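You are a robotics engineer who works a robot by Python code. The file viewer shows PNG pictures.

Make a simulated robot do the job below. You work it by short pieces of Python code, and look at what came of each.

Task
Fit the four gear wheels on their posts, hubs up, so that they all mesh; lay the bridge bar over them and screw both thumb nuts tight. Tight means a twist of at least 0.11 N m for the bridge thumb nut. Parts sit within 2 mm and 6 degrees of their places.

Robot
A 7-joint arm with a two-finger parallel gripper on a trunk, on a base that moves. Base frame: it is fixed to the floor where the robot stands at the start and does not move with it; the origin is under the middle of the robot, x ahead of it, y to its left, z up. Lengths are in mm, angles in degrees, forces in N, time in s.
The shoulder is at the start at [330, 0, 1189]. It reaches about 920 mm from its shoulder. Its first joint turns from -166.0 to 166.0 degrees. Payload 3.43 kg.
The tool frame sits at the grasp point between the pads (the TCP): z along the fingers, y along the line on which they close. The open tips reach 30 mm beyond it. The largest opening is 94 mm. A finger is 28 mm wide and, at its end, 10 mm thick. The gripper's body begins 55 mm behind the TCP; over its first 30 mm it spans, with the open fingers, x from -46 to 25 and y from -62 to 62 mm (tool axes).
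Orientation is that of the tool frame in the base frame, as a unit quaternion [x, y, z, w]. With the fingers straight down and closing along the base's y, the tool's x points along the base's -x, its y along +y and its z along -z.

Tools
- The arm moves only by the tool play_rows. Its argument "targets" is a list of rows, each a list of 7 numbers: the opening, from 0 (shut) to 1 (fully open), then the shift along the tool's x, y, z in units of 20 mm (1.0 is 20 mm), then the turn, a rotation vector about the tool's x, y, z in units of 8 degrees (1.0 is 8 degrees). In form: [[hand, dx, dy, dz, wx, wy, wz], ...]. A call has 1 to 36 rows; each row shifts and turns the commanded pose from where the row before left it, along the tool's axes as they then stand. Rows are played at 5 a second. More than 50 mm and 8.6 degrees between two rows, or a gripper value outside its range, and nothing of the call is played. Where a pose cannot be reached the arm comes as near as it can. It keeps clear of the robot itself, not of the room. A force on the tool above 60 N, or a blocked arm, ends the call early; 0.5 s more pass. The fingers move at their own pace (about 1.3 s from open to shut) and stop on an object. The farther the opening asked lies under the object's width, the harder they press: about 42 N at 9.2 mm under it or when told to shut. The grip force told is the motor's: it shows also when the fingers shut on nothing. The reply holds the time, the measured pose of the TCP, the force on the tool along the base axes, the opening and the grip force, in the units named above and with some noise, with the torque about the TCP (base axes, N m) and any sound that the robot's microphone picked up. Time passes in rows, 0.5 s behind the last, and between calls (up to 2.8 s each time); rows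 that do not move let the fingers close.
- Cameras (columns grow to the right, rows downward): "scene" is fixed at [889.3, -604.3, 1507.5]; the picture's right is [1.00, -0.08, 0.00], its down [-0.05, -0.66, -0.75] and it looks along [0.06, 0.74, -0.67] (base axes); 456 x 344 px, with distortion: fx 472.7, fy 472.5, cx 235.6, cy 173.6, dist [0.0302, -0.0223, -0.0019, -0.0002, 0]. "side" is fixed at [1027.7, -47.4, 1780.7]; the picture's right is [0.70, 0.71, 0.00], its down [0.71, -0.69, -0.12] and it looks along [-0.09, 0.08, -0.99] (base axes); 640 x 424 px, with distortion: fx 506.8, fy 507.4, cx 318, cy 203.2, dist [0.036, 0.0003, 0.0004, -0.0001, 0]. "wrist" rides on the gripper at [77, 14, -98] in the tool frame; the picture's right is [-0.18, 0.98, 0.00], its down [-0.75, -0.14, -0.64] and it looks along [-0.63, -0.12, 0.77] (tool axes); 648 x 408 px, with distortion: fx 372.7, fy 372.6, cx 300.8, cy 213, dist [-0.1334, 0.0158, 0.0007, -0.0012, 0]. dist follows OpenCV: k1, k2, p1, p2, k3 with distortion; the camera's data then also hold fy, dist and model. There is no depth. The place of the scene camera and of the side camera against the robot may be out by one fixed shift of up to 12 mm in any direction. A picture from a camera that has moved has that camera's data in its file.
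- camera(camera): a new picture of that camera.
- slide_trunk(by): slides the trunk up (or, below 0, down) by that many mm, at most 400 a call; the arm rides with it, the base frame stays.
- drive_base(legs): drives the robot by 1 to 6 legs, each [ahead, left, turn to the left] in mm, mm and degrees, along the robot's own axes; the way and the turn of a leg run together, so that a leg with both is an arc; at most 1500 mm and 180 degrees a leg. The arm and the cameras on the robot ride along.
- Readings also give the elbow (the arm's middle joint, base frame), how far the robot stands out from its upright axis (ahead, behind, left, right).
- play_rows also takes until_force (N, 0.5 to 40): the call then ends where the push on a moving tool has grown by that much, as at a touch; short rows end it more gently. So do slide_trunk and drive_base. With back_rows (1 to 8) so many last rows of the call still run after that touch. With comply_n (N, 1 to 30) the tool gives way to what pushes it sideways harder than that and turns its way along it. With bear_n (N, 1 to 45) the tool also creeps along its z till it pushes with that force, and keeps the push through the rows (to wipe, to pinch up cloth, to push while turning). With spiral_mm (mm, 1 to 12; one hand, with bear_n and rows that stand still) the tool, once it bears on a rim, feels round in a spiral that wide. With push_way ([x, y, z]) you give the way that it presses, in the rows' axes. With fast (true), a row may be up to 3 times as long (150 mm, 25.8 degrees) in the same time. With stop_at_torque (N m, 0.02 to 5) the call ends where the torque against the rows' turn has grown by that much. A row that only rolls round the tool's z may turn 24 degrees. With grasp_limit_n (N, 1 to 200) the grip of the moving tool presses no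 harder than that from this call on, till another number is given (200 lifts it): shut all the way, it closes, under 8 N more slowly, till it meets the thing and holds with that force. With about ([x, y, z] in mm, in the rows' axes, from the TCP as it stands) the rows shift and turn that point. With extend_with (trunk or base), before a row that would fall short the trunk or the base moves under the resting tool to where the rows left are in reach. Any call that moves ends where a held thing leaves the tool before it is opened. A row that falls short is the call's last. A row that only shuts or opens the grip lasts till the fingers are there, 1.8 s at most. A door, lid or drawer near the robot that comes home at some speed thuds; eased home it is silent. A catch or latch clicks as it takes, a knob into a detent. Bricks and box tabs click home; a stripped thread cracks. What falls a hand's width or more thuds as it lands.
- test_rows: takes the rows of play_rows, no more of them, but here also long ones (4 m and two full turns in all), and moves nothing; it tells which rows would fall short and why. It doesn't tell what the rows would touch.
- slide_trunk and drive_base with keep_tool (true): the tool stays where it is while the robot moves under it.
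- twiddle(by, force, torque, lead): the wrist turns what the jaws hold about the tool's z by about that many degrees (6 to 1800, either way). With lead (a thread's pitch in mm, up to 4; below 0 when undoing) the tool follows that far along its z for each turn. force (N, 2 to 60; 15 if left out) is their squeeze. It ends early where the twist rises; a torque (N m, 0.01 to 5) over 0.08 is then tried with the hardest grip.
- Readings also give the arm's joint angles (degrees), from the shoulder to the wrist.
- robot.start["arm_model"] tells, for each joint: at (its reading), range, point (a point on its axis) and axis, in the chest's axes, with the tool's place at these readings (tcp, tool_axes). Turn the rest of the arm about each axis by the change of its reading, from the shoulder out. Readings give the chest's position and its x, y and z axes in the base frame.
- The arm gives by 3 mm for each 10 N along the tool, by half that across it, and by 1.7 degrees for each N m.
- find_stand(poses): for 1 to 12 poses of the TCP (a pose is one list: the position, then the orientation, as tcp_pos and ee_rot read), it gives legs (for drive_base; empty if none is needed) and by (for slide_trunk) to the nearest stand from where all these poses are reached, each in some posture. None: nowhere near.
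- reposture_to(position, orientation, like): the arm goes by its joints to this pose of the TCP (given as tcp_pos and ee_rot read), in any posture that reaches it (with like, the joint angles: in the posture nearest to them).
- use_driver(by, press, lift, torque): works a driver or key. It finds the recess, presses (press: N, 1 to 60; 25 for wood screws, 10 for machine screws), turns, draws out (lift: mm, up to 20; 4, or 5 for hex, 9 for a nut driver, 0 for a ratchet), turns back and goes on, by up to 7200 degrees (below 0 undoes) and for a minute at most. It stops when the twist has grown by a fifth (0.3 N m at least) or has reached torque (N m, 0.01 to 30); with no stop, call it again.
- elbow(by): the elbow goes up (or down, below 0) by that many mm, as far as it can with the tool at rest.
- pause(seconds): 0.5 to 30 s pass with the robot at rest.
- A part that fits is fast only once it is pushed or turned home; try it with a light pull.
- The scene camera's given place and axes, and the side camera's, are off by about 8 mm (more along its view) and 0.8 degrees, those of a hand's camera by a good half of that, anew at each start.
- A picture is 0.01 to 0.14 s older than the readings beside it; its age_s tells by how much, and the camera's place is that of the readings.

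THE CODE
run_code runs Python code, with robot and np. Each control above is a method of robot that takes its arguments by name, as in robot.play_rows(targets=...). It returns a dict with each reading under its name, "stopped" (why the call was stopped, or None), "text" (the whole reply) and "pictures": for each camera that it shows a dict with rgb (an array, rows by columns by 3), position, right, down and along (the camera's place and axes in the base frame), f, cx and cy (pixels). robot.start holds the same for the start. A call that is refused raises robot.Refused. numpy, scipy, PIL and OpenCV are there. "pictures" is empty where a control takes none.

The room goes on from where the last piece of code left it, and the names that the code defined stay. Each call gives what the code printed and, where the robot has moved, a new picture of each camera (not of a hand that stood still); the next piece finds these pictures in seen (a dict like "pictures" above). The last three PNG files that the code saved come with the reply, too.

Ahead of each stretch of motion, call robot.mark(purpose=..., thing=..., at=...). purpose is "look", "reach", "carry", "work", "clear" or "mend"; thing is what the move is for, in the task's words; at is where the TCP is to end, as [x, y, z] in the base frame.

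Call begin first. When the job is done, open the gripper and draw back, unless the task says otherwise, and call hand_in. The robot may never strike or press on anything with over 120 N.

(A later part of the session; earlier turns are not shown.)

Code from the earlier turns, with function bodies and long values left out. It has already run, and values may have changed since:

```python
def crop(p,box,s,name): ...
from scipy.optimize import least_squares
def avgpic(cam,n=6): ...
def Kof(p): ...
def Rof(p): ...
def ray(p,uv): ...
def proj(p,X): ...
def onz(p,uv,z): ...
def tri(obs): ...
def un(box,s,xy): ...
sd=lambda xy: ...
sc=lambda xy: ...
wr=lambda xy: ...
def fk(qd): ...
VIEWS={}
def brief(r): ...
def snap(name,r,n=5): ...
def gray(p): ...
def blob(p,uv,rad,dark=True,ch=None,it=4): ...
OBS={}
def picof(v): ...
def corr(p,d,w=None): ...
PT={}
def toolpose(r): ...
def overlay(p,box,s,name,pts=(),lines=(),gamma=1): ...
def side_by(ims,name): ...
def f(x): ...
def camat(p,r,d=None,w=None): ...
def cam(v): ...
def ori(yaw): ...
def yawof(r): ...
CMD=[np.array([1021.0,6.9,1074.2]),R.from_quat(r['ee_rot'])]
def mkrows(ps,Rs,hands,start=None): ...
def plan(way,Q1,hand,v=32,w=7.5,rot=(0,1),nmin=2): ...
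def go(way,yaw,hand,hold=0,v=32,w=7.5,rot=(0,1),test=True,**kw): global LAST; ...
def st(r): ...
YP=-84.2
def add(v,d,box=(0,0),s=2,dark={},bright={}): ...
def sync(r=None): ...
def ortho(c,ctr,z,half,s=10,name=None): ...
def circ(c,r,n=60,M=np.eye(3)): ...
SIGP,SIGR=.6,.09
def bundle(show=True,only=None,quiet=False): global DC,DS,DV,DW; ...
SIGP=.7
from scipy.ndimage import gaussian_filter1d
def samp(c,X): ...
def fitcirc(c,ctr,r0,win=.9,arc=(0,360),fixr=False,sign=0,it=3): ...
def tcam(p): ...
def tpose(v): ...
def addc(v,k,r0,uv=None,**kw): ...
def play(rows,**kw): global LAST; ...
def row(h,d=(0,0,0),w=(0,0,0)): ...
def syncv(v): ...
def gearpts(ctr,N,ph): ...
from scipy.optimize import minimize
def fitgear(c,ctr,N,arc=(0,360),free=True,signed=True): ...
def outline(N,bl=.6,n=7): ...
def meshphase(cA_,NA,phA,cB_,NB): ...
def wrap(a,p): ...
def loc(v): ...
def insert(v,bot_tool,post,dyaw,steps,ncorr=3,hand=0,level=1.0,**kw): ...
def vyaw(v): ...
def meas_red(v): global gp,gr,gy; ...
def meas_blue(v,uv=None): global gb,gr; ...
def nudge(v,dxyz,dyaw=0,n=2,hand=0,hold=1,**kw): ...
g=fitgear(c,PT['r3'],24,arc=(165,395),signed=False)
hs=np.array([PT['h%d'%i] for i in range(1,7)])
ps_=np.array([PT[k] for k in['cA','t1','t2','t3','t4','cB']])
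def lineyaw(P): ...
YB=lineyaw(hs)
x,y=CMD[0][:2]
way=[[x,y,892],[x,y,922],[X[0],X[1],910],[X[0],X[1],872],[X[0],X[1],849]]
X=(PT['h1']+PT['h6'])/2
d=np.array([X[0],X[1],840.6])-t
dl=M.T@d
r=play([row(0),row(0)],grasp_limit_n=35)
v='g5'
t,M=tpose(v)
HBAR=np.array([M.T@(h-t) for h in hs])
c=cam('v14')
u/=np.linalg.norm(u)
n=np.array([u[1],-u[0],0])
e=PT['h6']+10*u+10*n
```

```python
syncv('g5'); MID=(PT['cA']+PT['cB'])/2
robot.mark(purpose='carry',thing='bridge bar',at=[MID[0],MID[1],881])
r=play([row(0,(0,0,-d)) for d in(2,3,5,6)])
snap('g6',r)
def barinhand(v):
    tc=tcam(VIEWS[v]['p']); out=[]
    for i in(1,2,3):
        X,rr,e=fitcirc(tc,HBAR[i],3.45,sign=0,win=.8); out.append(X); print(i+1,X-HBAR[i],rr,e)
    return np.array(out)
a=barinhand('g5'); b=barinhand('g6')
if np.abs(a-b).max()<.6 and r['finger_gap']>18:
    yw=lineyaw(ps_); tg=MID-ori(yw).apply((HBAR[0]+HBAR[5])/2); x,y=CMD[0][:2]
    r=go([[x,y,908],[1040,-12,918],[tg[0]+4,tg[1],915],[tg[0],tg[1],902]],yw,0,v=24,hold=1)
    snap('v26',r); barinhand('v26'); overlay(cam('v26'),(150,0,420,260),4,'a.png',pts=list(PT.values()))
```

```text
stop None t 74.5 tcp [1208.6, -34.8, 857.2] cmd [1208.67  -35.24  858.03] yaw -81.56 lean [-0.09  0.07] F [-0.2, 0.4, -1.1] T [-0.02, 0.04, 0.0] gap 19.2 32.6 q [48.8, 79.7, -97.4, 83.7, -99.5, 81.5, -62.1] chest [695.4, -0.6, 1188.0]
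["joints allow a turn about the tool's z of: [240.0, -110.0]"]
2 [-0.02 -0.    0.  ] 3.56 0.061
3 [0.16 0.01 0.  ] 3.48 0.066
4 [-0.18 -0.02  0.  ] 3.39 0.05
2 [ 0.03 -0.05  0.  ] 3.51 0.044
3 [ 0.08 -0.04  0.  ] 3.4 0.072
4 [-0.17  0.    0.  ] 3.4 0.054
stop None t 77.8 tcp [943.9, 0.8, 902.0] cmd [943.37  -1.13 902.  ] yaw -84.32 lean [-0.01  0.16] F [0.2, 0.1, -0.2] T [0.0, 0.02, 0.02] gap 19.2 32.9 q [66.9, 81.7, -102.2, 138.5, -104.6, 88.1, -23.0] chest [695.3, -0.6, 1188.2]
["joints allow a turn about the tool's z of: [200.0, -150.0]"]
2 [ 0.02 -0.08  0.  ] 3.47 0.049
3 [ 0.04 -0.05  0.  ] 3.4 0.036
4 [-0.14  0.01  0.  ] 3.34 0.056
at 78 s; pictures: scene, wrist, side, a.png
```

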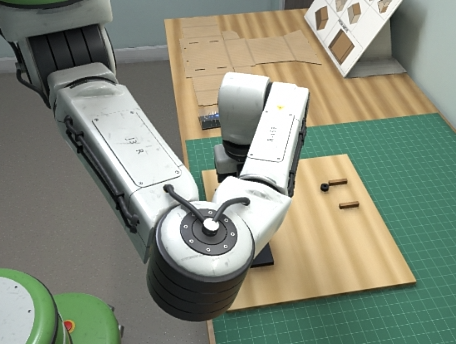

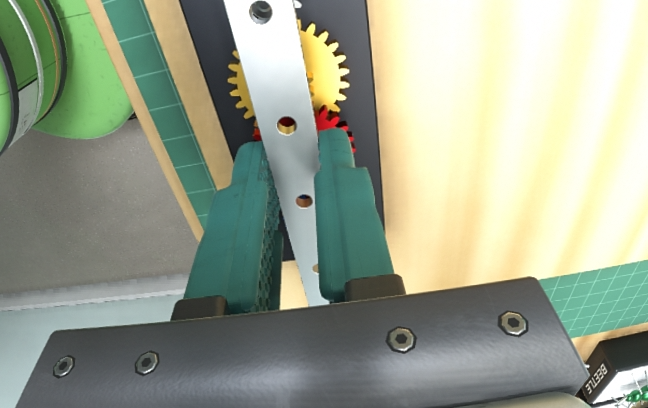

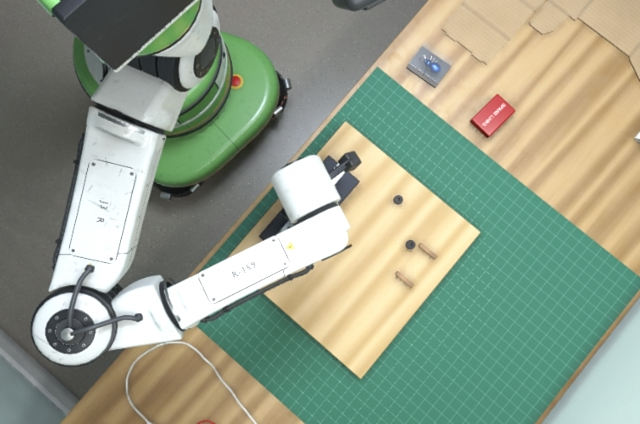

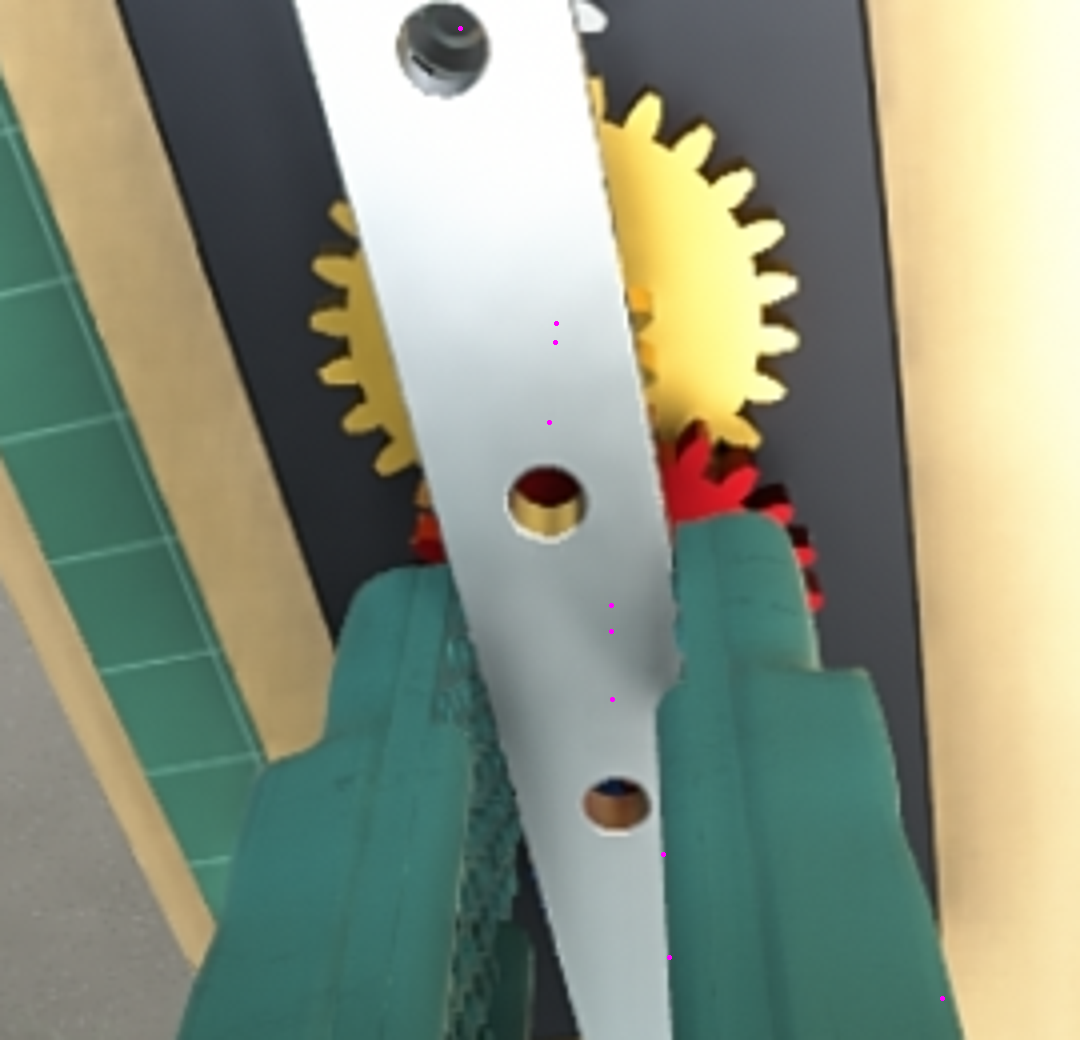

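```python
UU=(PT['cA']-PT['cB']); UU[2]=0; UU/=np.linalg.norm(UU); NN=np.array([UU[1],-UU[0],0]); PC=np.array([MID[0],MID[1],PT['p1'][2]])
def edgepts(c,side,ss):
    ws=side*(39+np.linspace(-3,3,81)); X=PC+np.array(ss)[:,None,None]*UU+ws[None,:,None]*NN
    G=gaussian_filter1d(samp(c,X).sum(2),3,axis=1,order=1,mode='nearest'); W=np.clip(G-.6*G.max(1,keepdims=True),0,None)+1e-9
    w=(W*ws).sum(1)/W.sum(1); return w,proj(c,PC+np.array(ss)[:,None]*UU+w[:,None]*NN)
for v,ss in [('v8',np.linspace(65,95,9)),('v13',np.linspace(25,65,9)),('v18',np.linspace(-10,30,9)),('v24',np.linspace(-50,-10,9)),('v26',np.linspace(0,50,9))]:
    print(v,edgepts(cam(v),1,ss)[0],edgepts(cam(v),-1,ss)[0])
for v in['v13','v18','v26']: print(v,edgepts(cam(v),1,np.linspace(-80,20,11))[0])
```

```text
v8 [39.68 39.69 39.64 39.67 39.68 39.67 39.66 39.69 39.67] [-39.79 -39.82 -39.84 -39.78 -39.8  -39.81 -39.8  -39.8  -39.76]
v13 [39.63 39.67 39.69 39.66 39.69 39.76 39.7  39.75 39.72] [-39.88 -39.87 -39.85 -39.81 -39.77 -39.76 -39.73 -39.79 -39.78]
v18 [39.58 39.61 39.63 39.67 39.68 39.69 39.75 39.66 39.73] [-39.86 -39.88 -39.87 -39.85 -39.87 -39.89 -39.85 -39.94 -39.92]
v24 [39.59 39.65 39.59 39.53 39.61 39.65 39.54 39.65 39.63] [-39.79 -39.76 -39.79 -39.74 -39.86 -39.93 -39.92 -39.88 -39.94]
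v26 [39.63 39.63 39.7  39.68 39.67 39.68 39.59 39.65 36.08] [-39.45 -39.54 -39.53 -39.51 -39.52 -39.48 -39.41 -39.41 -39.38]
v13 [40.99 39.96 39.72 39.61 39.58 39.58 39.63 39.66 39.64 39.61 39.73]
v18 [37.09 38.61 36.22 41.77 39.67 39.69 39.58 39.58 39.63 39.68 39.75]
v26 [39.71 39.64 39.72 39.71 39.64 39.65 39.69 39.71 39.63 39.76 39.66]
at 78 s; pictures: none, as the robot has not moved
```

```python
def fitgear2(c,ctr,N,arcs,ph0):
    ctr=np.array(ctr,float)
    def sc_(x):
        P=gearpts(ctr+[x[1],x[2],0],N,x[0]); Q=np.roll(P,-1,0); m=(P+Q)/2; d=Q-P; l=np.linalg.norm(d,axis=1); nrm=np.c_[d[:,1],-d[:,0],0*l]/l[:,None]
        an=np.degrees(np.arctan2(m[:,1]-ctr[1],m[:,0]-ctr[0])); w=0
        for arc in arcs: a=(an-arc[0])%360; w=w+np.clip(np.minimum(a,arc[1]-arc[0]-a)/5,0,1)
        I=samp(c,np.stack([m-.25*nrm,m+.25*nrm])); g=(I[0]-I[1]).sum(1)
        return -(g*w*np.minimum(l,.8)).sum()/w.sum()
    x0=np.array(min([(ph0,a,b) for a in np.arange(-2,2.1,.5) for b in np.arange(-2,2.1,.5)],key=sc_))
    s=minimize(sc_,x0,method='Nelder-Mead',options=dict(initial_simplex=np.r_[[x0],x0+np.diag([10/N,.3,.3])],xatol=.005)); x=s.x
    return ctr+[x[1],x[2],0],x[0],-s.fun
def loc_edges(v,sr,sl):
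    c=cam(v); E=[(edgepts(c,1,sr)[1],39.66),(edgepts(c,-1,sl)[1],-39.83)]; ks=[k for vv,k in OBS if vv==v]
    def f(w):
        c=camat(VIEWS[v]['p'],VIEWS[v]['r'],None,w); res=list((proj(c,[PT[k] for k in ks])-np.array([OBS[(v,k)] for k in ks])).ravel()/.25)
        for uvs,w0 in E: res+=[((onz(c,uv,PC[2])-PC)@NN-w0)/.15 for uv in uvs]
        return np.r_[res,w[:3]/SIGP,w[3:]/SIGR]
    s=least_squares(f,np.zeros(6),loss='cauchy',f_scale=2); DV[v]=s.x; print('loc',s.x,np.abs(s.fun).max())
def meas_bar(v):
    for i in range(2):
        c=cam(v); g=fitgear2(c,PT['y2'],26,[(-28,60),(165,220)],6.2); OBS[(v,'y2')]=tuple(proj(c,g[0])[0]); 
        if i==0: loc(v)
        loc_edges(v,np.linspace(-80,35,14),np.linspace(0,45,8))
    t,M=tpose(v); Hw=t+(HBAR+[0,-.03,6])@M.T; E=ps_-Hw
    print('gear',g,'tool',t,'lean',np.degrees(M[:2,2]),'\nalong',E@UU,'\nacross',E@NN,'\nbottom z',Hw[:,2])
    dy=lineyaw(ps_)-lineyaw(Hw); print('dyaw',dy); return E.mean(0)*[1,1,0],dy
d,dy=meas_bar('v26')
r=nudge('v26',d*.85+[0,0,-3.5],dy*.8,n=3)
snap('v27',r); d,dy=meas_bar('v27')
overlay(cam('v27'),(200,0,380,220),5,'a.png',pts=list(ps_))
```

```text
loc v26 [ 0.01 -1.51  0.37 -0.02  0.    0.  ] {'y2': [0.0, 0.1]}
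loc [ 0.04 -1.44  0.63 -0.01  0.    0.01] 2.061779237051132
loc [ 0.02 -1.46  0.63 -0.   -0.01  0.01] 2.0874082279451955
gear (array([941.22,  18.25, 829.98]), np.float64(6.443917172692146), np.float64(201.81013818593698)) tool [943.92  -0.66 902.63] lean [-0.    0.16] 
along [-0.7  -0.62 -0.44 -0.42 -0.24 -0.29] 
across [-0.98 -0.81 -0.67 -0.49 -0.32 -0.15] 
bottom z [869.78 869.71 869.61 869.53 869.47 869.41]
dyaw 0.26195234700752223
stop None t 79.0 tcp [942.1, -1.5, 898.0] cmd [943.48  -1.1  899.13] yaw -84.32 lean [-0.01  0.16] F [-0.6, 0.0, -0.6] T [0.02, -0.02, 0.01] gap 19.2 32.6 q [67.2, 81.5, -102.9, 138.5, -105.2, 87.8, -23.3] chest [695.3, -0.6, 1188.2]
["joints allow a turn about the tool's z of: [200.0, -160.0]"]
loc v27 [ 0.26  0.04 -0.03  0.   -0.01 -0.  ] {'y2': [0.0, -0.0]}
loc [ 0.33  0.24  0.59  0.02 -0.01  0.02] 0.8455039768269987
loc [ 0.32  0.23  0.6   0.02 -0.02  0.02] 0.8639902721981324
gear (array([941.24,  18.22, 829.98]), np.float64(6.370041372727963), np.float64(200.77165724930992)) tool [942.42  -1.27 898.6 ] lean [0.01 0.18] 
along [-0.27 -0.18 -0.    0.02  0.2   0.15] 
across [0.58 0.74 0.88 1.05 1.21 1.37] 
bottom z [865.78 865.71 865.59 865.5  865.42 865.35]
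dyaw 0.25246622534982066
at 79 s; pictures: scene, wrist, side, a.png
```

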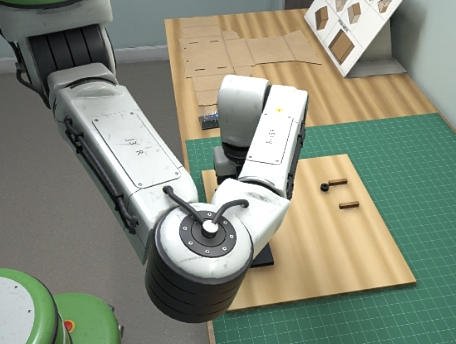

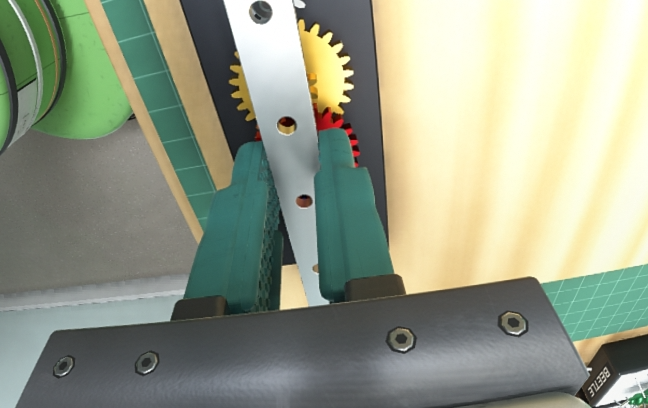

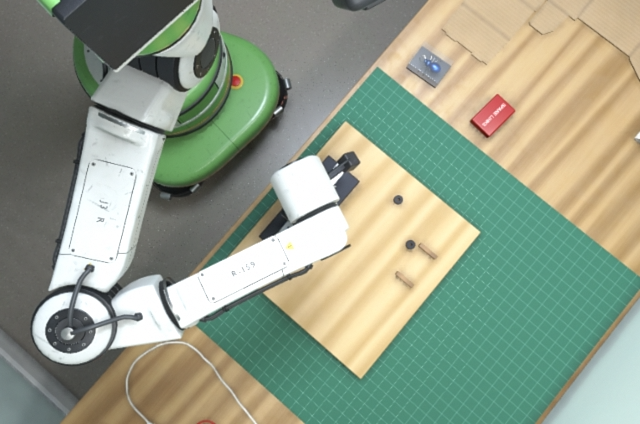

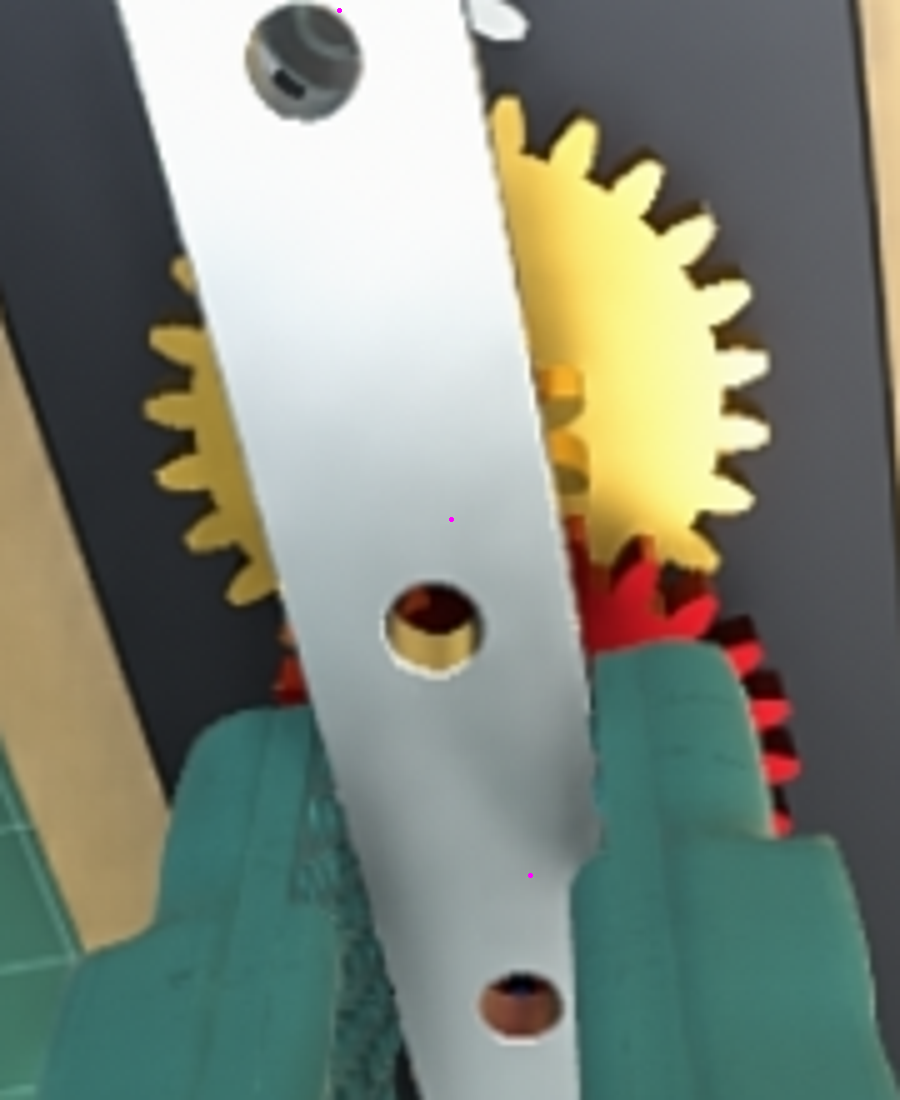

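```python
r=nudge('v27',d*.9+[0,0,-2.2],dy*.9,n=2,until_force=3)
snap('v28',r); d,dy=meas_bar('v28')
```

```text
stop None t 79.8 tcp [942.5, -1.2, 895.6] cmd [943.3   -1.19 896.4 ] yaw -83.84 lean [-0.17  0.15] F [-0.5, 1.0, -0.3] T [0.02, 0.0, 0.01] gap 19.2 32.1 q [67.2, 81.4, -103.3, 138.3, -105.5, 87.5, -23.9] chest [695.3, -0.6, 1188.2]
["joints allow a turn about the tool's z of: [200.0, -160.0]"]
loc v28 [ 0.23 -0.56  0.18 -0.01 -0.   -0.  ] {'y2': [0.0, 0.0]}
loc [ 0.31 -0.49  0.35 -0.   -0.02  0.06] 1.0225259350734461
loc [ 0.31 -0.53  0.35 -0.   -0.02  0.06] 1.0234315234055202
gear (array([941.24,  18.26, 829.98]), np.float64(6.336779900244883), np.float64(195.3543439451416)) tool [942.81  -1.73 895.95] lean [-0.15  0.15] 
along [0.24 0.32 0.5  0.52 0.7  0.65] 
across [1.13 1.02 0.81 0.67 0.46 0.33] 
bottom z [863.11 863.04 862.93 862.84 862.78 862.71]
dyaw -0.26623201875068503
at 80 s; pictures: scene, wrist, side
```

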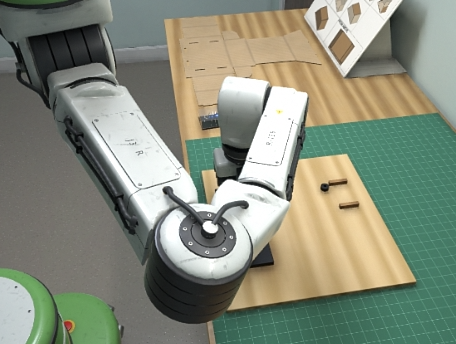

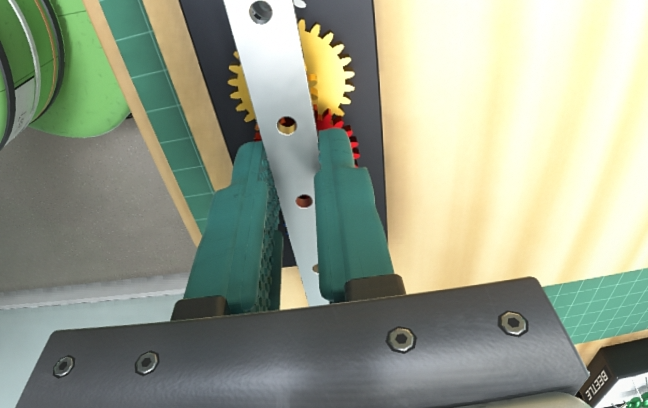

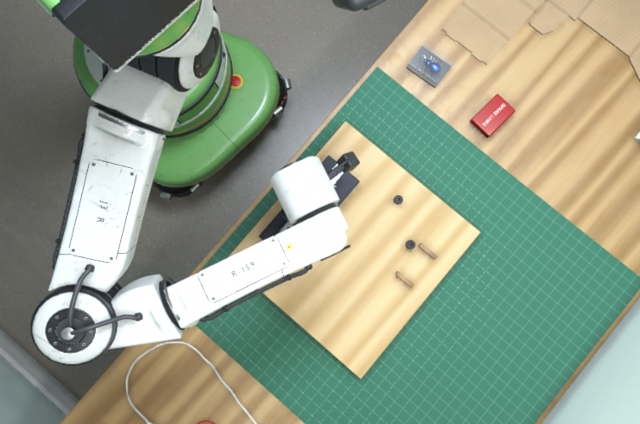

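```python
r=nudge('v28',d*[1,.8,1]+[0,0,-.6],dy*.6,n=1,until_force=3)
snap('v29',r); d,dy=meas_bar('v29')
if np.linalg.norm(d)+abs(dy)*1.54<.95:
    syncv('v29'); dl=CMD[1].inv().apply(d*.7)
    r=play([row(0,dl+[0,0,.7])]+[row(0,(0,0,s)) for s in[.8,1,1,1.2,1.2,1.2,1,1,1,1.2,1.2,1.2,1,1,.8]],until_force=4)
    snap('v30',r); barinhand('v30'); overlay(cam('v30'),(200,0,380,320),4,'a.png',pts=list(ps_))
```

```text
stop None t 80.4 tcp [943.2, -2.3, 895.4] cmd [943.49  -1.28 895.35] yaw -83.84 lean [-0.17  0.15] F [-0.2, -0.2, -0.2] T [-0.05, 0.02, 0.0] gap 19.2 32.7 q [67.2, 81.4, -103.4, 138.1, -105.5, 87.5, -24.1] chest [695.3, -0.6, 1188.2]
["joints allow a turn about the tool's z of: [200.0, -160.0]"]
loc v29 [ 0.64  0.36 -0.16  0.01 -0.01 -0.  ] {'y2': [0.0, -0.0]}
loc [ 0.76  0.43  0.04  0.02 -0.03  0.06] 1.0830155143406979
loc [ 0.76  0.43  0.04  0.02 -0.03  0.06] 1.0824606071356435
gear (array([941.25,  18.21, 829.98]), np.float64(6.40120620441501), np.float64(204.29939382943084)) tool [943.96  -1.87 895.44] lean [-0.14  0.17] 
along [0.49 0.57 0.75 0.77 0.95 0.9 ] 
across [-0.   -0.11 -0.32 -0.47 -0.68 -0.81] 
bottom z [862.62 862.55 862.43 862.33 862.25 862.17]
dyaw -0.268972365513406
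at 80 s; pictures: scene, wrist, side
```

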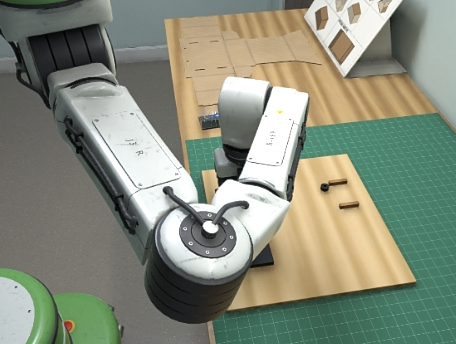

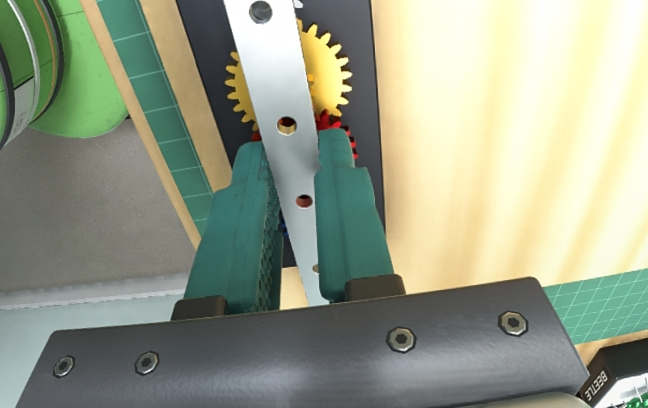

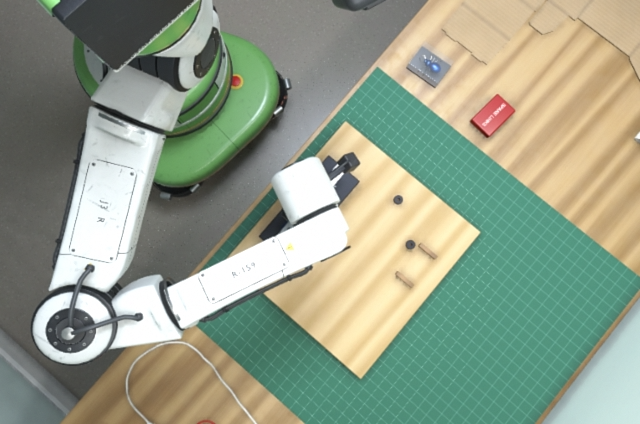

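```python
syncv('v29'); dl=CMD[1].inv().apply([-.25,.35,0])
r=play([row(0,dl+[0,0,.5],(0,0,.15))]+[row(0,(0,0,s)) for s in[.7,.9,1,1.2,1.2,1.2,1,1,1,1.2,1.2,1.2,1,1,.8]],until_force=4)
snap('v30',r); barinhand('v30'); meas_bar('v30'); overlay(cam('v30'),(200,0,380,320),4,'a.png',pts=list(ps_))
```

```text
planned [943.67  -1.47 879.34]
stop stopped in row 11: the force on the tool changed by as much as was asked; the commanded pose now lies on the row's line, as far along as the tool got t 83.0 tcp [943.4, -0.4, 887.6] cmd [943.4  -0.4 887.6] yaw -84.09 lean [-0.16 -0.01] F [0.0, -0.6, -1.3] T [0.0, 0.02, -0.01] gap 19.2 32.5 q [66.9, 80.8, -104.6, 137.6, -106.8, 87.2, -23.7] chest [695.3, -0.5, 1188.1]
["joints allow a turn about the tool's z of: [210.0, -160.0]", "stopped in row 11: the force on the tool changed by as much as was asked; the commanded pose now lies on the row's line, as far along as the tool got"]
2 [ 0.11 -0.1   0.  ] 3.45 0.137
3 [0.01 0.06 0.  ] 3.54 0.083
4 [-0.18  0.02  0.  ] 3.33 0.056
loc v30 [ 0.42 -0.35  0.11 -0.01 -0.01 -0.  ] {'y2': [0.0, 0.0]}
loc [ 0.47 -0.42 -0.08  0.01 -0.02  0.02] 0.9094409243710782
loc [ 0.48 -0.42 -0.08  0.01 -0.02  0.02] 0.9026764975398294
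gear (array([941.22,  18.22, 829.98]), np.float64(6.338390168876014), np.float64(208.28316467540682)) tool [943.88  -0.82 887.52] lean [-0.14 -0.  ] 
along [-0.47 -0.38 -0.2  -0.18  0.   -0.05] 
across [-0.45 -0.41 -0.44 -0.41 -0.42 -0.39] 
bottom z [854.44 854.45 854.45 854.45 854.5  854.51]
dyaw 0.01368496301529376
at 83 s; pictures: scene, wrist, side, a.png
```

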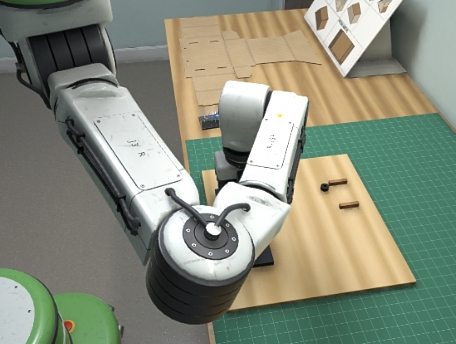

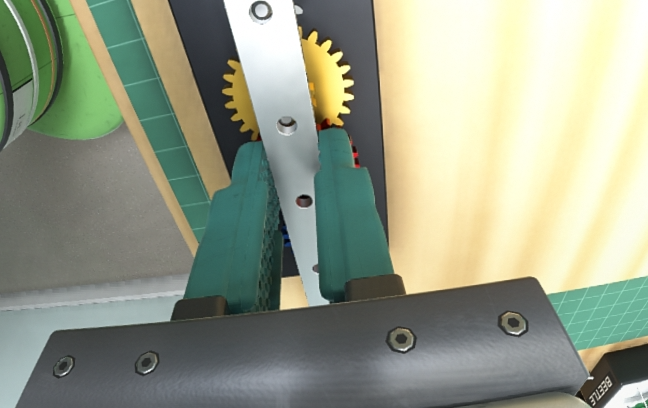

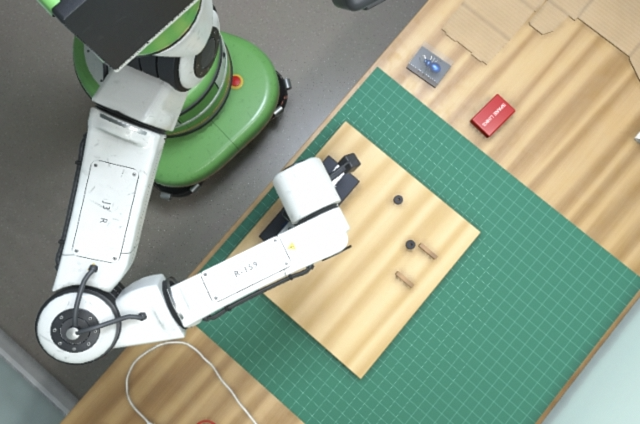

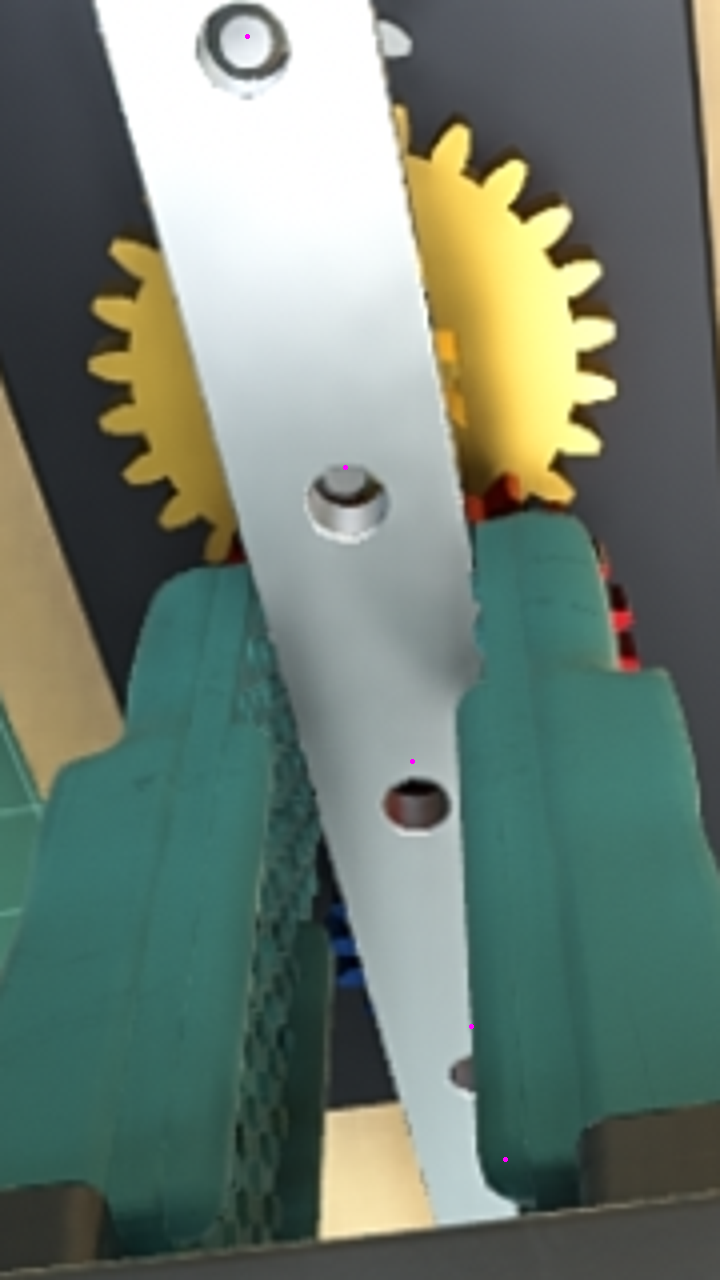

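```python
syncv('v30'); dl=CMD[1].inv().apply([-.4,-.25,0])
r=play([row(0,dl+[0,0,.3])]+[row(0,(0,0,s)) for s in[.6,.8,1,1,1,1,1,1,.8]],until_force=9)
snap('v31',r); barinhand('v31'); meas_bar('v31'); overlay(cam('v31'),(200,0,380,320),4,'a.png',pts=list(ps_))
```

```text
stop None t 85.3 tcp [942.7, -2.1, 880.6] cmd [943.45  -1.07 879.02] yaw -84.00 lean [-0.09  0.08] F [-0.1, -2.3, 4.3] T [0.11, 0.0, -0.09] gap 19.2 32.8 q [67.0, 80.4, -105.7, 137.3, -108.0, 86.6, -24.0] chest [695.2, -0.6, 1188.3]
["joints allow a turn about the tool's z of: [210.0, -160.0]"]
2 [-0.01 -0.09  0.  ] 3.51 0.051
3 [ 0.12 -0.18  0.  ] 3.3 0.067
4 [-0.14  0.01  0.  ] 3.38 0.042
loc v31 [ 0.81  0.88 -0.36  0.01 -0.01 -0.  ] {'y2': [0.0, -0.0]}
loc [ 0.88  1.01 -0.06  0.01 -0.02  0.02] 1.445724732644226
loc [ 0.88  1.03 -0.05  0.01 -0.02  0.01] 1.4736278230094555
gear (array([941.19,  18.18, 829.98]), np.float64(6.356738658966215), np.float64(208.81484837644487)) tool [943.58  -1.07 880.55] lean [-0.07  0.09] 
along [-0.3  -0.22 -0.04 -0.02  0.17  0.12] 
across [-0.06 -0.06 -0.14 -0.15 -0.22 -0.23] 
bottom z [847.6  847.56 847.5  847.46 847.45 847.42]
dyaw -0.06251828320436914
at 85 s; pictures: scene, wrist, side, a.png
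```

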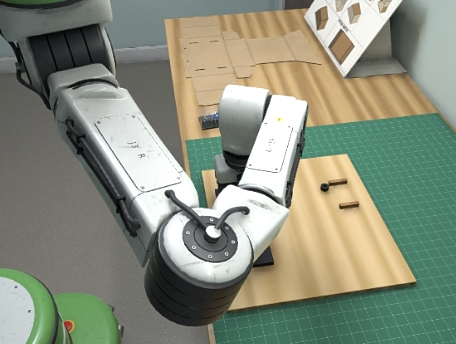

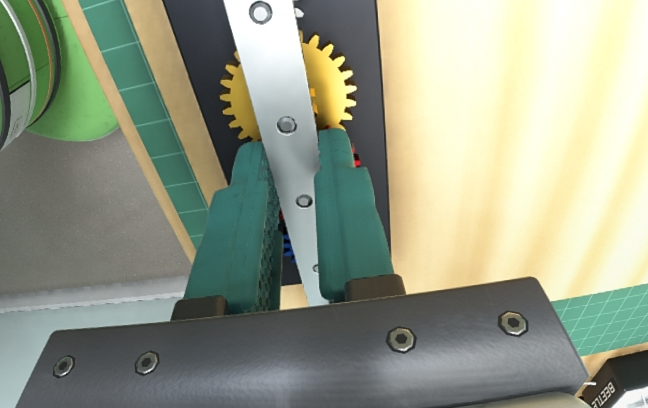

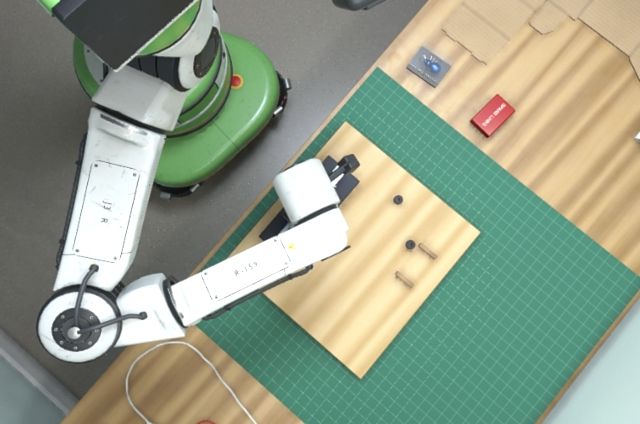

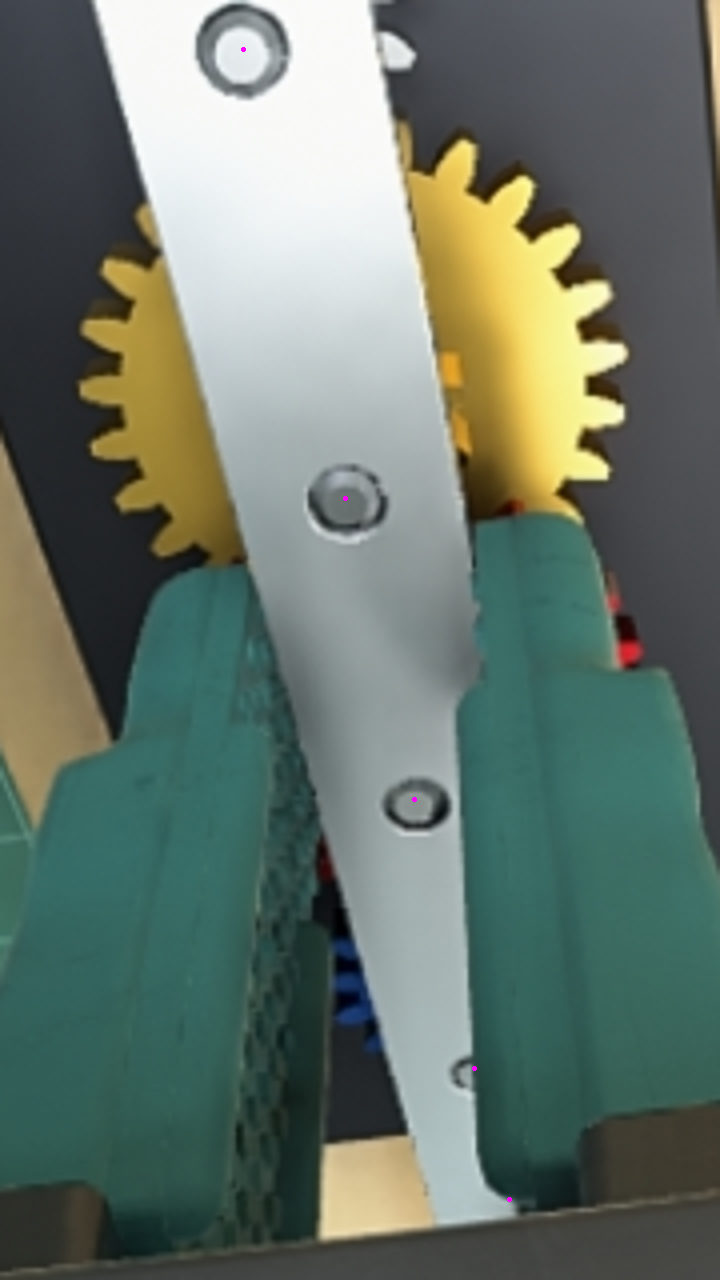

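```python
c=cam('v19'); X=PT['n1']
side_by([overlay(c,(80,178,145,238),9,None,gamma=.55,lines=[circ(X,9),circ(X-[0,0,11.4],9)]),overlay(cam('v9'),(422,40,497,115),8,None,gamma=.55)],'a.png')
print(fitcirc(cam('v9'),PT['n2'],9,arc=(200,350)),[onz(cam('v9'),uv,z) for uv,z in[((499,55),817),((500,35),817),((489,27),809),((488,46),809)]])
syncv('v31'); CMD[0][2]-=1.2
robot.mark(purpose='clear',thing='bridge bar',at=[943.5,-1,882])
r=play([row(32/94,(0,0,-1.5)),row(32/94)])
robot.mark(purpose='reach',thing='thumb nut',at=[X[0],X[1],843])
x,y=CMD[0][:2]
r=go([[x,y,895],[x,y,915],[X[0],X[1],905],[X[0],X[1],868],[X[0],X[1],847]],YP,32/94,v=25)
snap('v32',r); t,M=toolpose(r)
overlay(cam('v32'),(190,60,410,230),5,'b.png',pts=[X],lines=[[t+M@[0,0,10],t+M@[0,0,40]]],gamma=.7)
```

```text
(array([1126.07,   90.2 ,  820.38]), np.float64(8.92), np.float64(0.032)) [array([1140.37,   98.95,  817.  ]), array([1139.34,  106.09,  817.  ]), array([1138.59,  106.95,  809.  ]), array([1139.43,   99.94,  809.  ])]
stop None t 86.3 tcp [943.0, -2.2, 881.1] cmd [943.58  -1.07 880.85] yaw -84.00 lean [-0.09  0.08] F [0.1, 0.8, 0.2] T [-0.04, -0.02, 0.0] gap 32.6 0.1 q [67.0, 80.4, -105.6, 137.3, -107.8, 86.6, -24.0] chest [695.3, -0.6, 1188.2]
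["joints allow a turn about the tool's z of: [210.0, -160.0]"]
stop None t 89.1 tcp [1048.7, 134.0, 846.6] cmd [1049.21  134.25  847.  ] yaw -84.00 lean [0. 0.] F [0.3, 0.4, 0.5] T [-0.06, 0.02, 0.0] gap 32.6 0.1 q [37.7, 75.6, -101.2, 112.0, -107.5, 85.3, -19.6] chest [695.7, -1.3, 1188.8]
["joints allow a turn about the tool's z of: [200.0, -150.0]"]
at 89 s; pictures: scene, wrist, side, a.png, b.png
```

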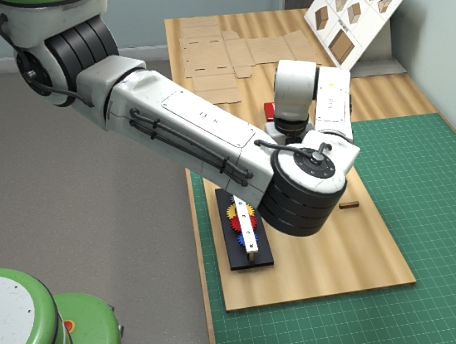

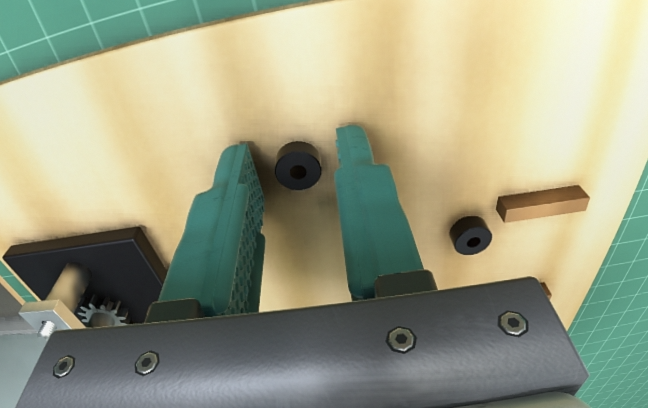

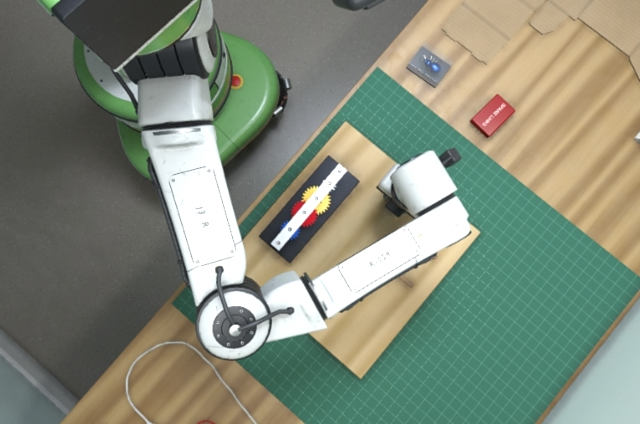

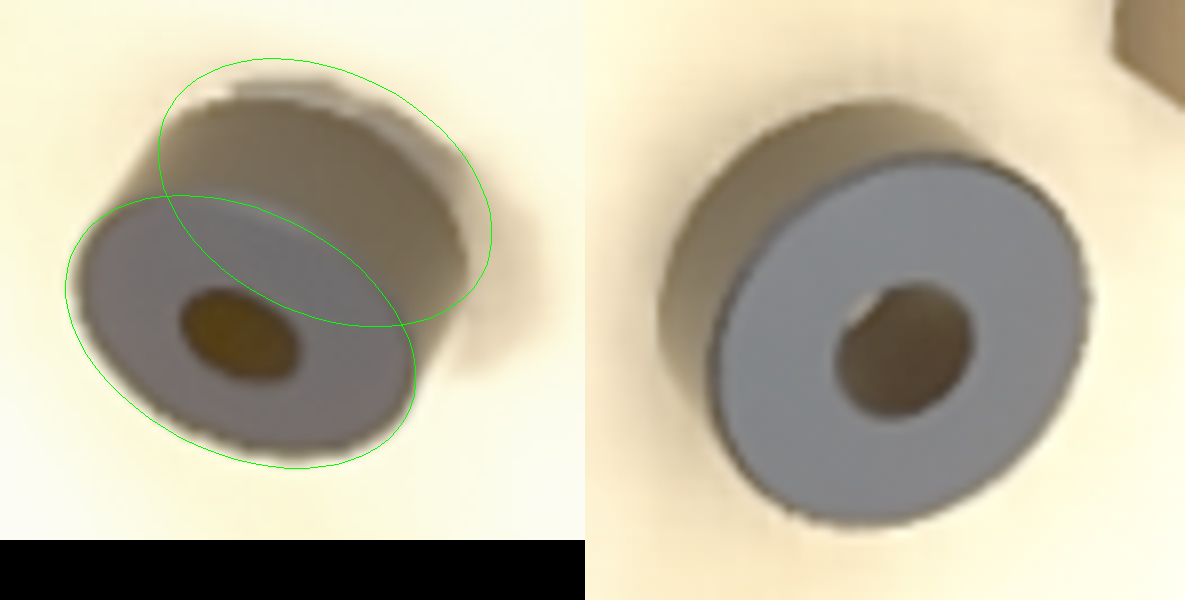

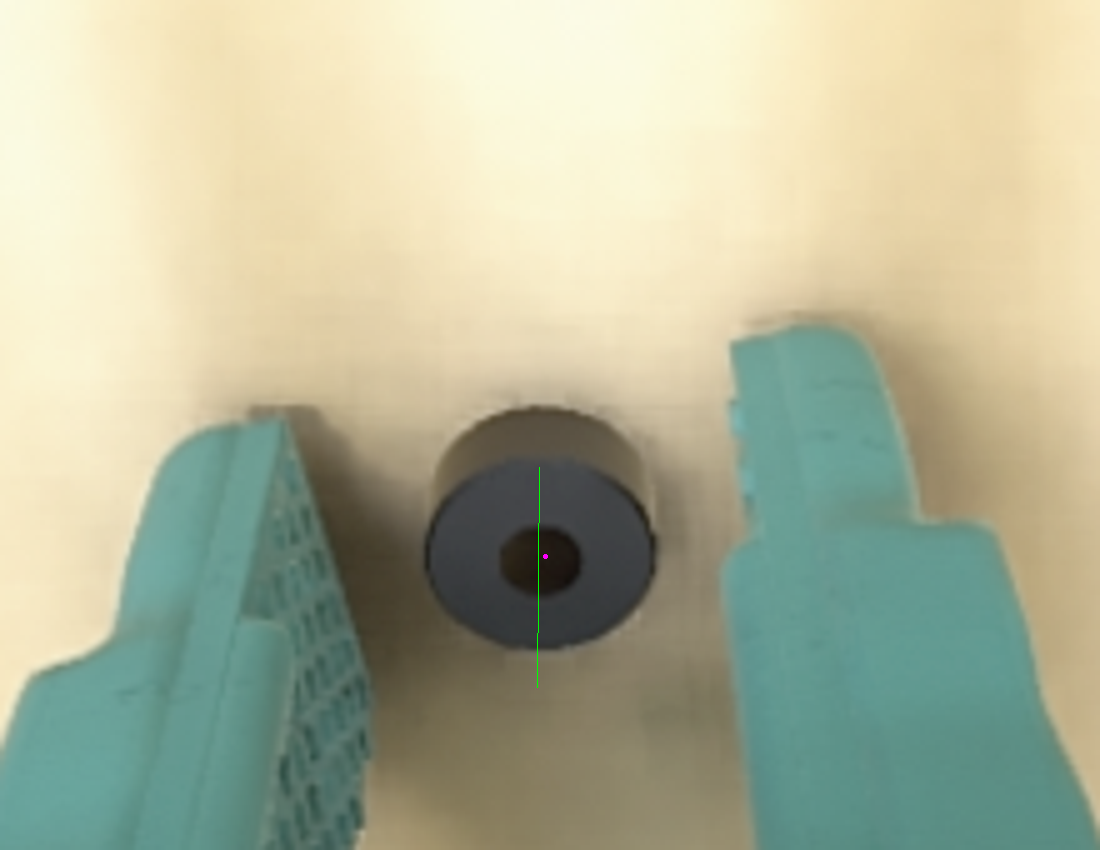

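```python
v='v32'
addc(v,'n1',3.2,sign=1); addc(v,'n2',3.2,(475,240),sign=1); add(v,{'p2':(134.5,236.5),'p1':(2,256.5)},s=1); loc(v)
t,M=tpose(v); d=M.T@(PT['n1']-t); print(d,fitcirc(cam(v),PT['n1'],9,arc=(175,375),sign=1))
syncv(v); dd=d-[0,-.26,23.3]
r=play([row(26/94,dd/2)]*2+[row(26/94)])
snap('v33',r); v='v33'; addc(v,'n1',3.2,sign=1,win=1.6); loc(v); addc(v,'n1',3.2,sign=1); addc(v,'n2',3.2,sign=1,win=1.3); loc(v)
t,M=tpose(v); d=M.T@(PT['n1']-t); print(d,fitcirc(cam(v),PT['n1'],9,arc=(175,375),sign=1))
overlay(cam(v),(0,120,520,350),2,'a.png',pts=list(PT.values()),gamma=.7)
```

```text
v32 n1 [-0.42 -0.36  0.  ] r 3.18 e 0.032
v32 n2 [-0.2  -0.08  0.  ] r 3.18 e 0.042
p2 [134.5 236.5] shift [0. 0.] pred err [ 1.15 -2.6 ]
p1 [  2.  256.5] shift [0. 0.] pred err [-0.07 -1.33]
loc v32 [ 0.24  0.1   0.31 -0.04  0.16  0.1 ] {'n1': [0.6, -1.1], 'n2': [-0.3, 0.0], 'p2': [-1.2, 1.7], 'p1': [0.3, 0.0]}
[ 0.12  0.36 26.5 ] (array([1048.93,  134.29,  820.41]), np.float64(8.96), np.float64(0.04))
stop None t 90.0 tcp [1048.7, 134.0, 843.9] cmd [1049.53  134.29  843.71] yaw -84.32 lean [0.24 0.09] F [0.1, 0.3, -0.4] T [-0.01, 0.01, 0.04] gap 26.3 0.0 q [37.9, 75.0, -101.0, 112.1, -108.2, 85.7, -19.4] chest [694.0, -0.5, 1188.2]
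["joints allow a turn about the tool's z of: [210.0, -150.0]"]
v33 n1 [-0.82 -0.23  0.  ] r 3.2 e 0.032
loc v33 [ 0.8   0.14 -0.14  0.   -0.   -0.  ] {'n1': [0.0, -0.0]}
v33 n1 [-0.02 -0.01  0.  ] r 3.2 e 0.034
v33 n2 [0.01 0.5  0.  ] r 3.13 e 0.029
loc v33 [ 0.75  0.12 -0.06 -0.03 -0.06 -0.1 ] {'n1': [0.1, -0.2], 'n2': [-0.1, 0.2]}
[ 0.14 -0.35 23.43] (array([1049.14,  134.77,  820.41]), np.float64(8.98), np.float64(0.045))
at 90 s; pictures: scene, wrist, side, a.png
```

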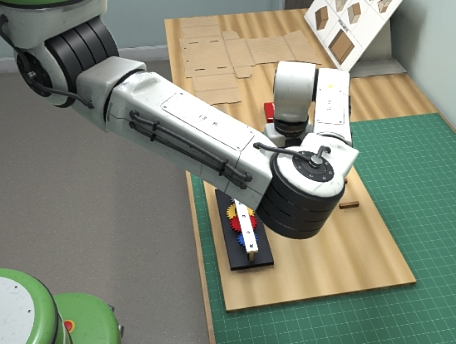

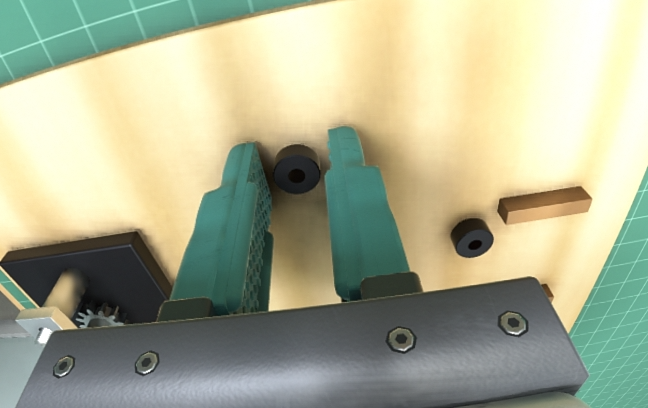

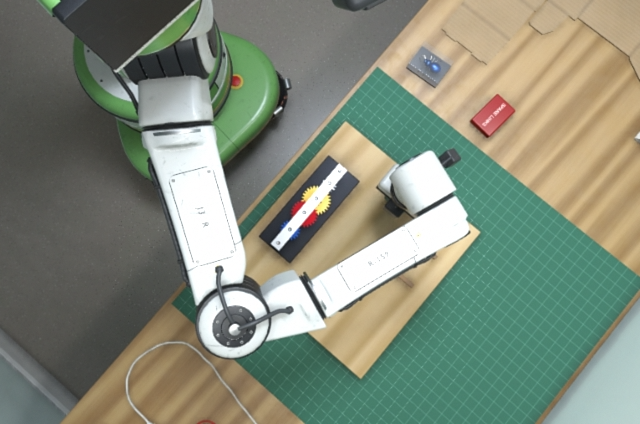

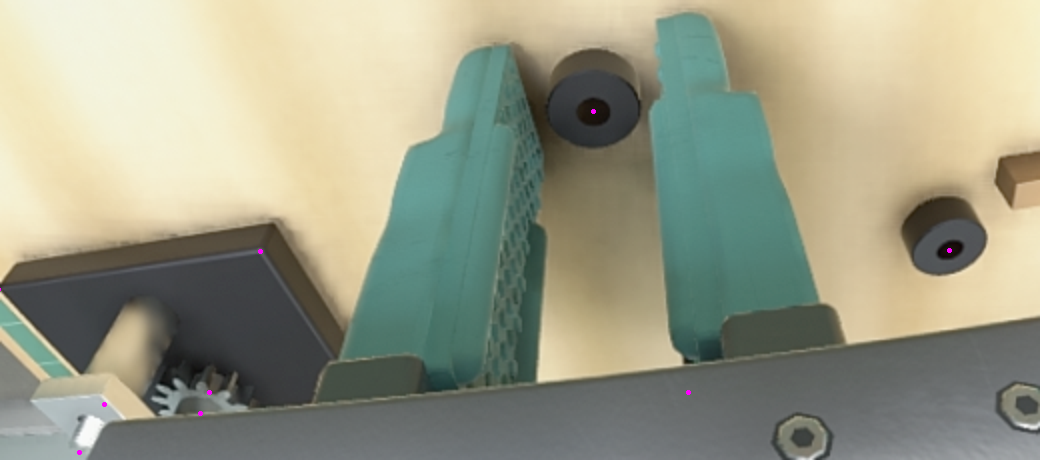

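```python
syncv('v33'); HN=d.copy()
r=play([row(0),row(0)],grasp_limit_n=20)
assert 16<r['finger_gap']<19
A=PT['cA']; x,y=CMD[0][:2]; YN=68
way=[[x,y,895],[985,108,922],[A[0]+2,A[1]+1,920],[A[0],A[1],904]]
rows=plan(way,ori(YN),0,v=22,w=8.3,rot=(.08,.97)); tr=robot.test_rows(targets=rows); print(len(rows),tr['text'])
assert 'every row' in tr['text']
robot.mark(purpose='carry',thing='thumb nut',at=[A[0],A[1],895])
r=go(way,YN,0,v=22,w=8.3,rot=(.08,.97),hold=1)
snap('v34',r); overlay(cam('v34'),(130,0,470,260),4,'a.png',pts=list(PT.values()))
```

```text
stop None t 91.3 tcp [1048.8, 134.1, 844.0] cmd [1049.45  134.12  843.84] yaw -84.32 lean [0.08 0.08] F [-0.1, -1.2, 2.0] T [-0.02, -0.02, 0.01] gap 16.9 20.2 q [37.9, 75.0, -101.0, 112.0, -108.1, 85.7, -19.4] chest [694.0, -0.5, 1188.2]
['mean force: [0.23, -0.05, 0.13]', "joints allow a turn about the tool's z of: [210.0, -150.0]"]
22 every row is in reach
stop None t 96.0 tcp [933.7, 87.3, 904.4] cmd [934.24  85.66 904.  ] yaw 68.24 lean [-0.09 -0.06] F [0.3, 0.3, -0.4] T [0.0, 0.05, -0.04] gap 16.9 20.0 q [43.4, 91.0, -105.9, 137.2, -101.0, 78.6, -153.6] chest [694.6, -0.8, 1186.9]
["joints allow a turn about the tool's z of: [340.0, -20.0]"]
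at 96 s; pictures: scene, wrist, side, a.png
```

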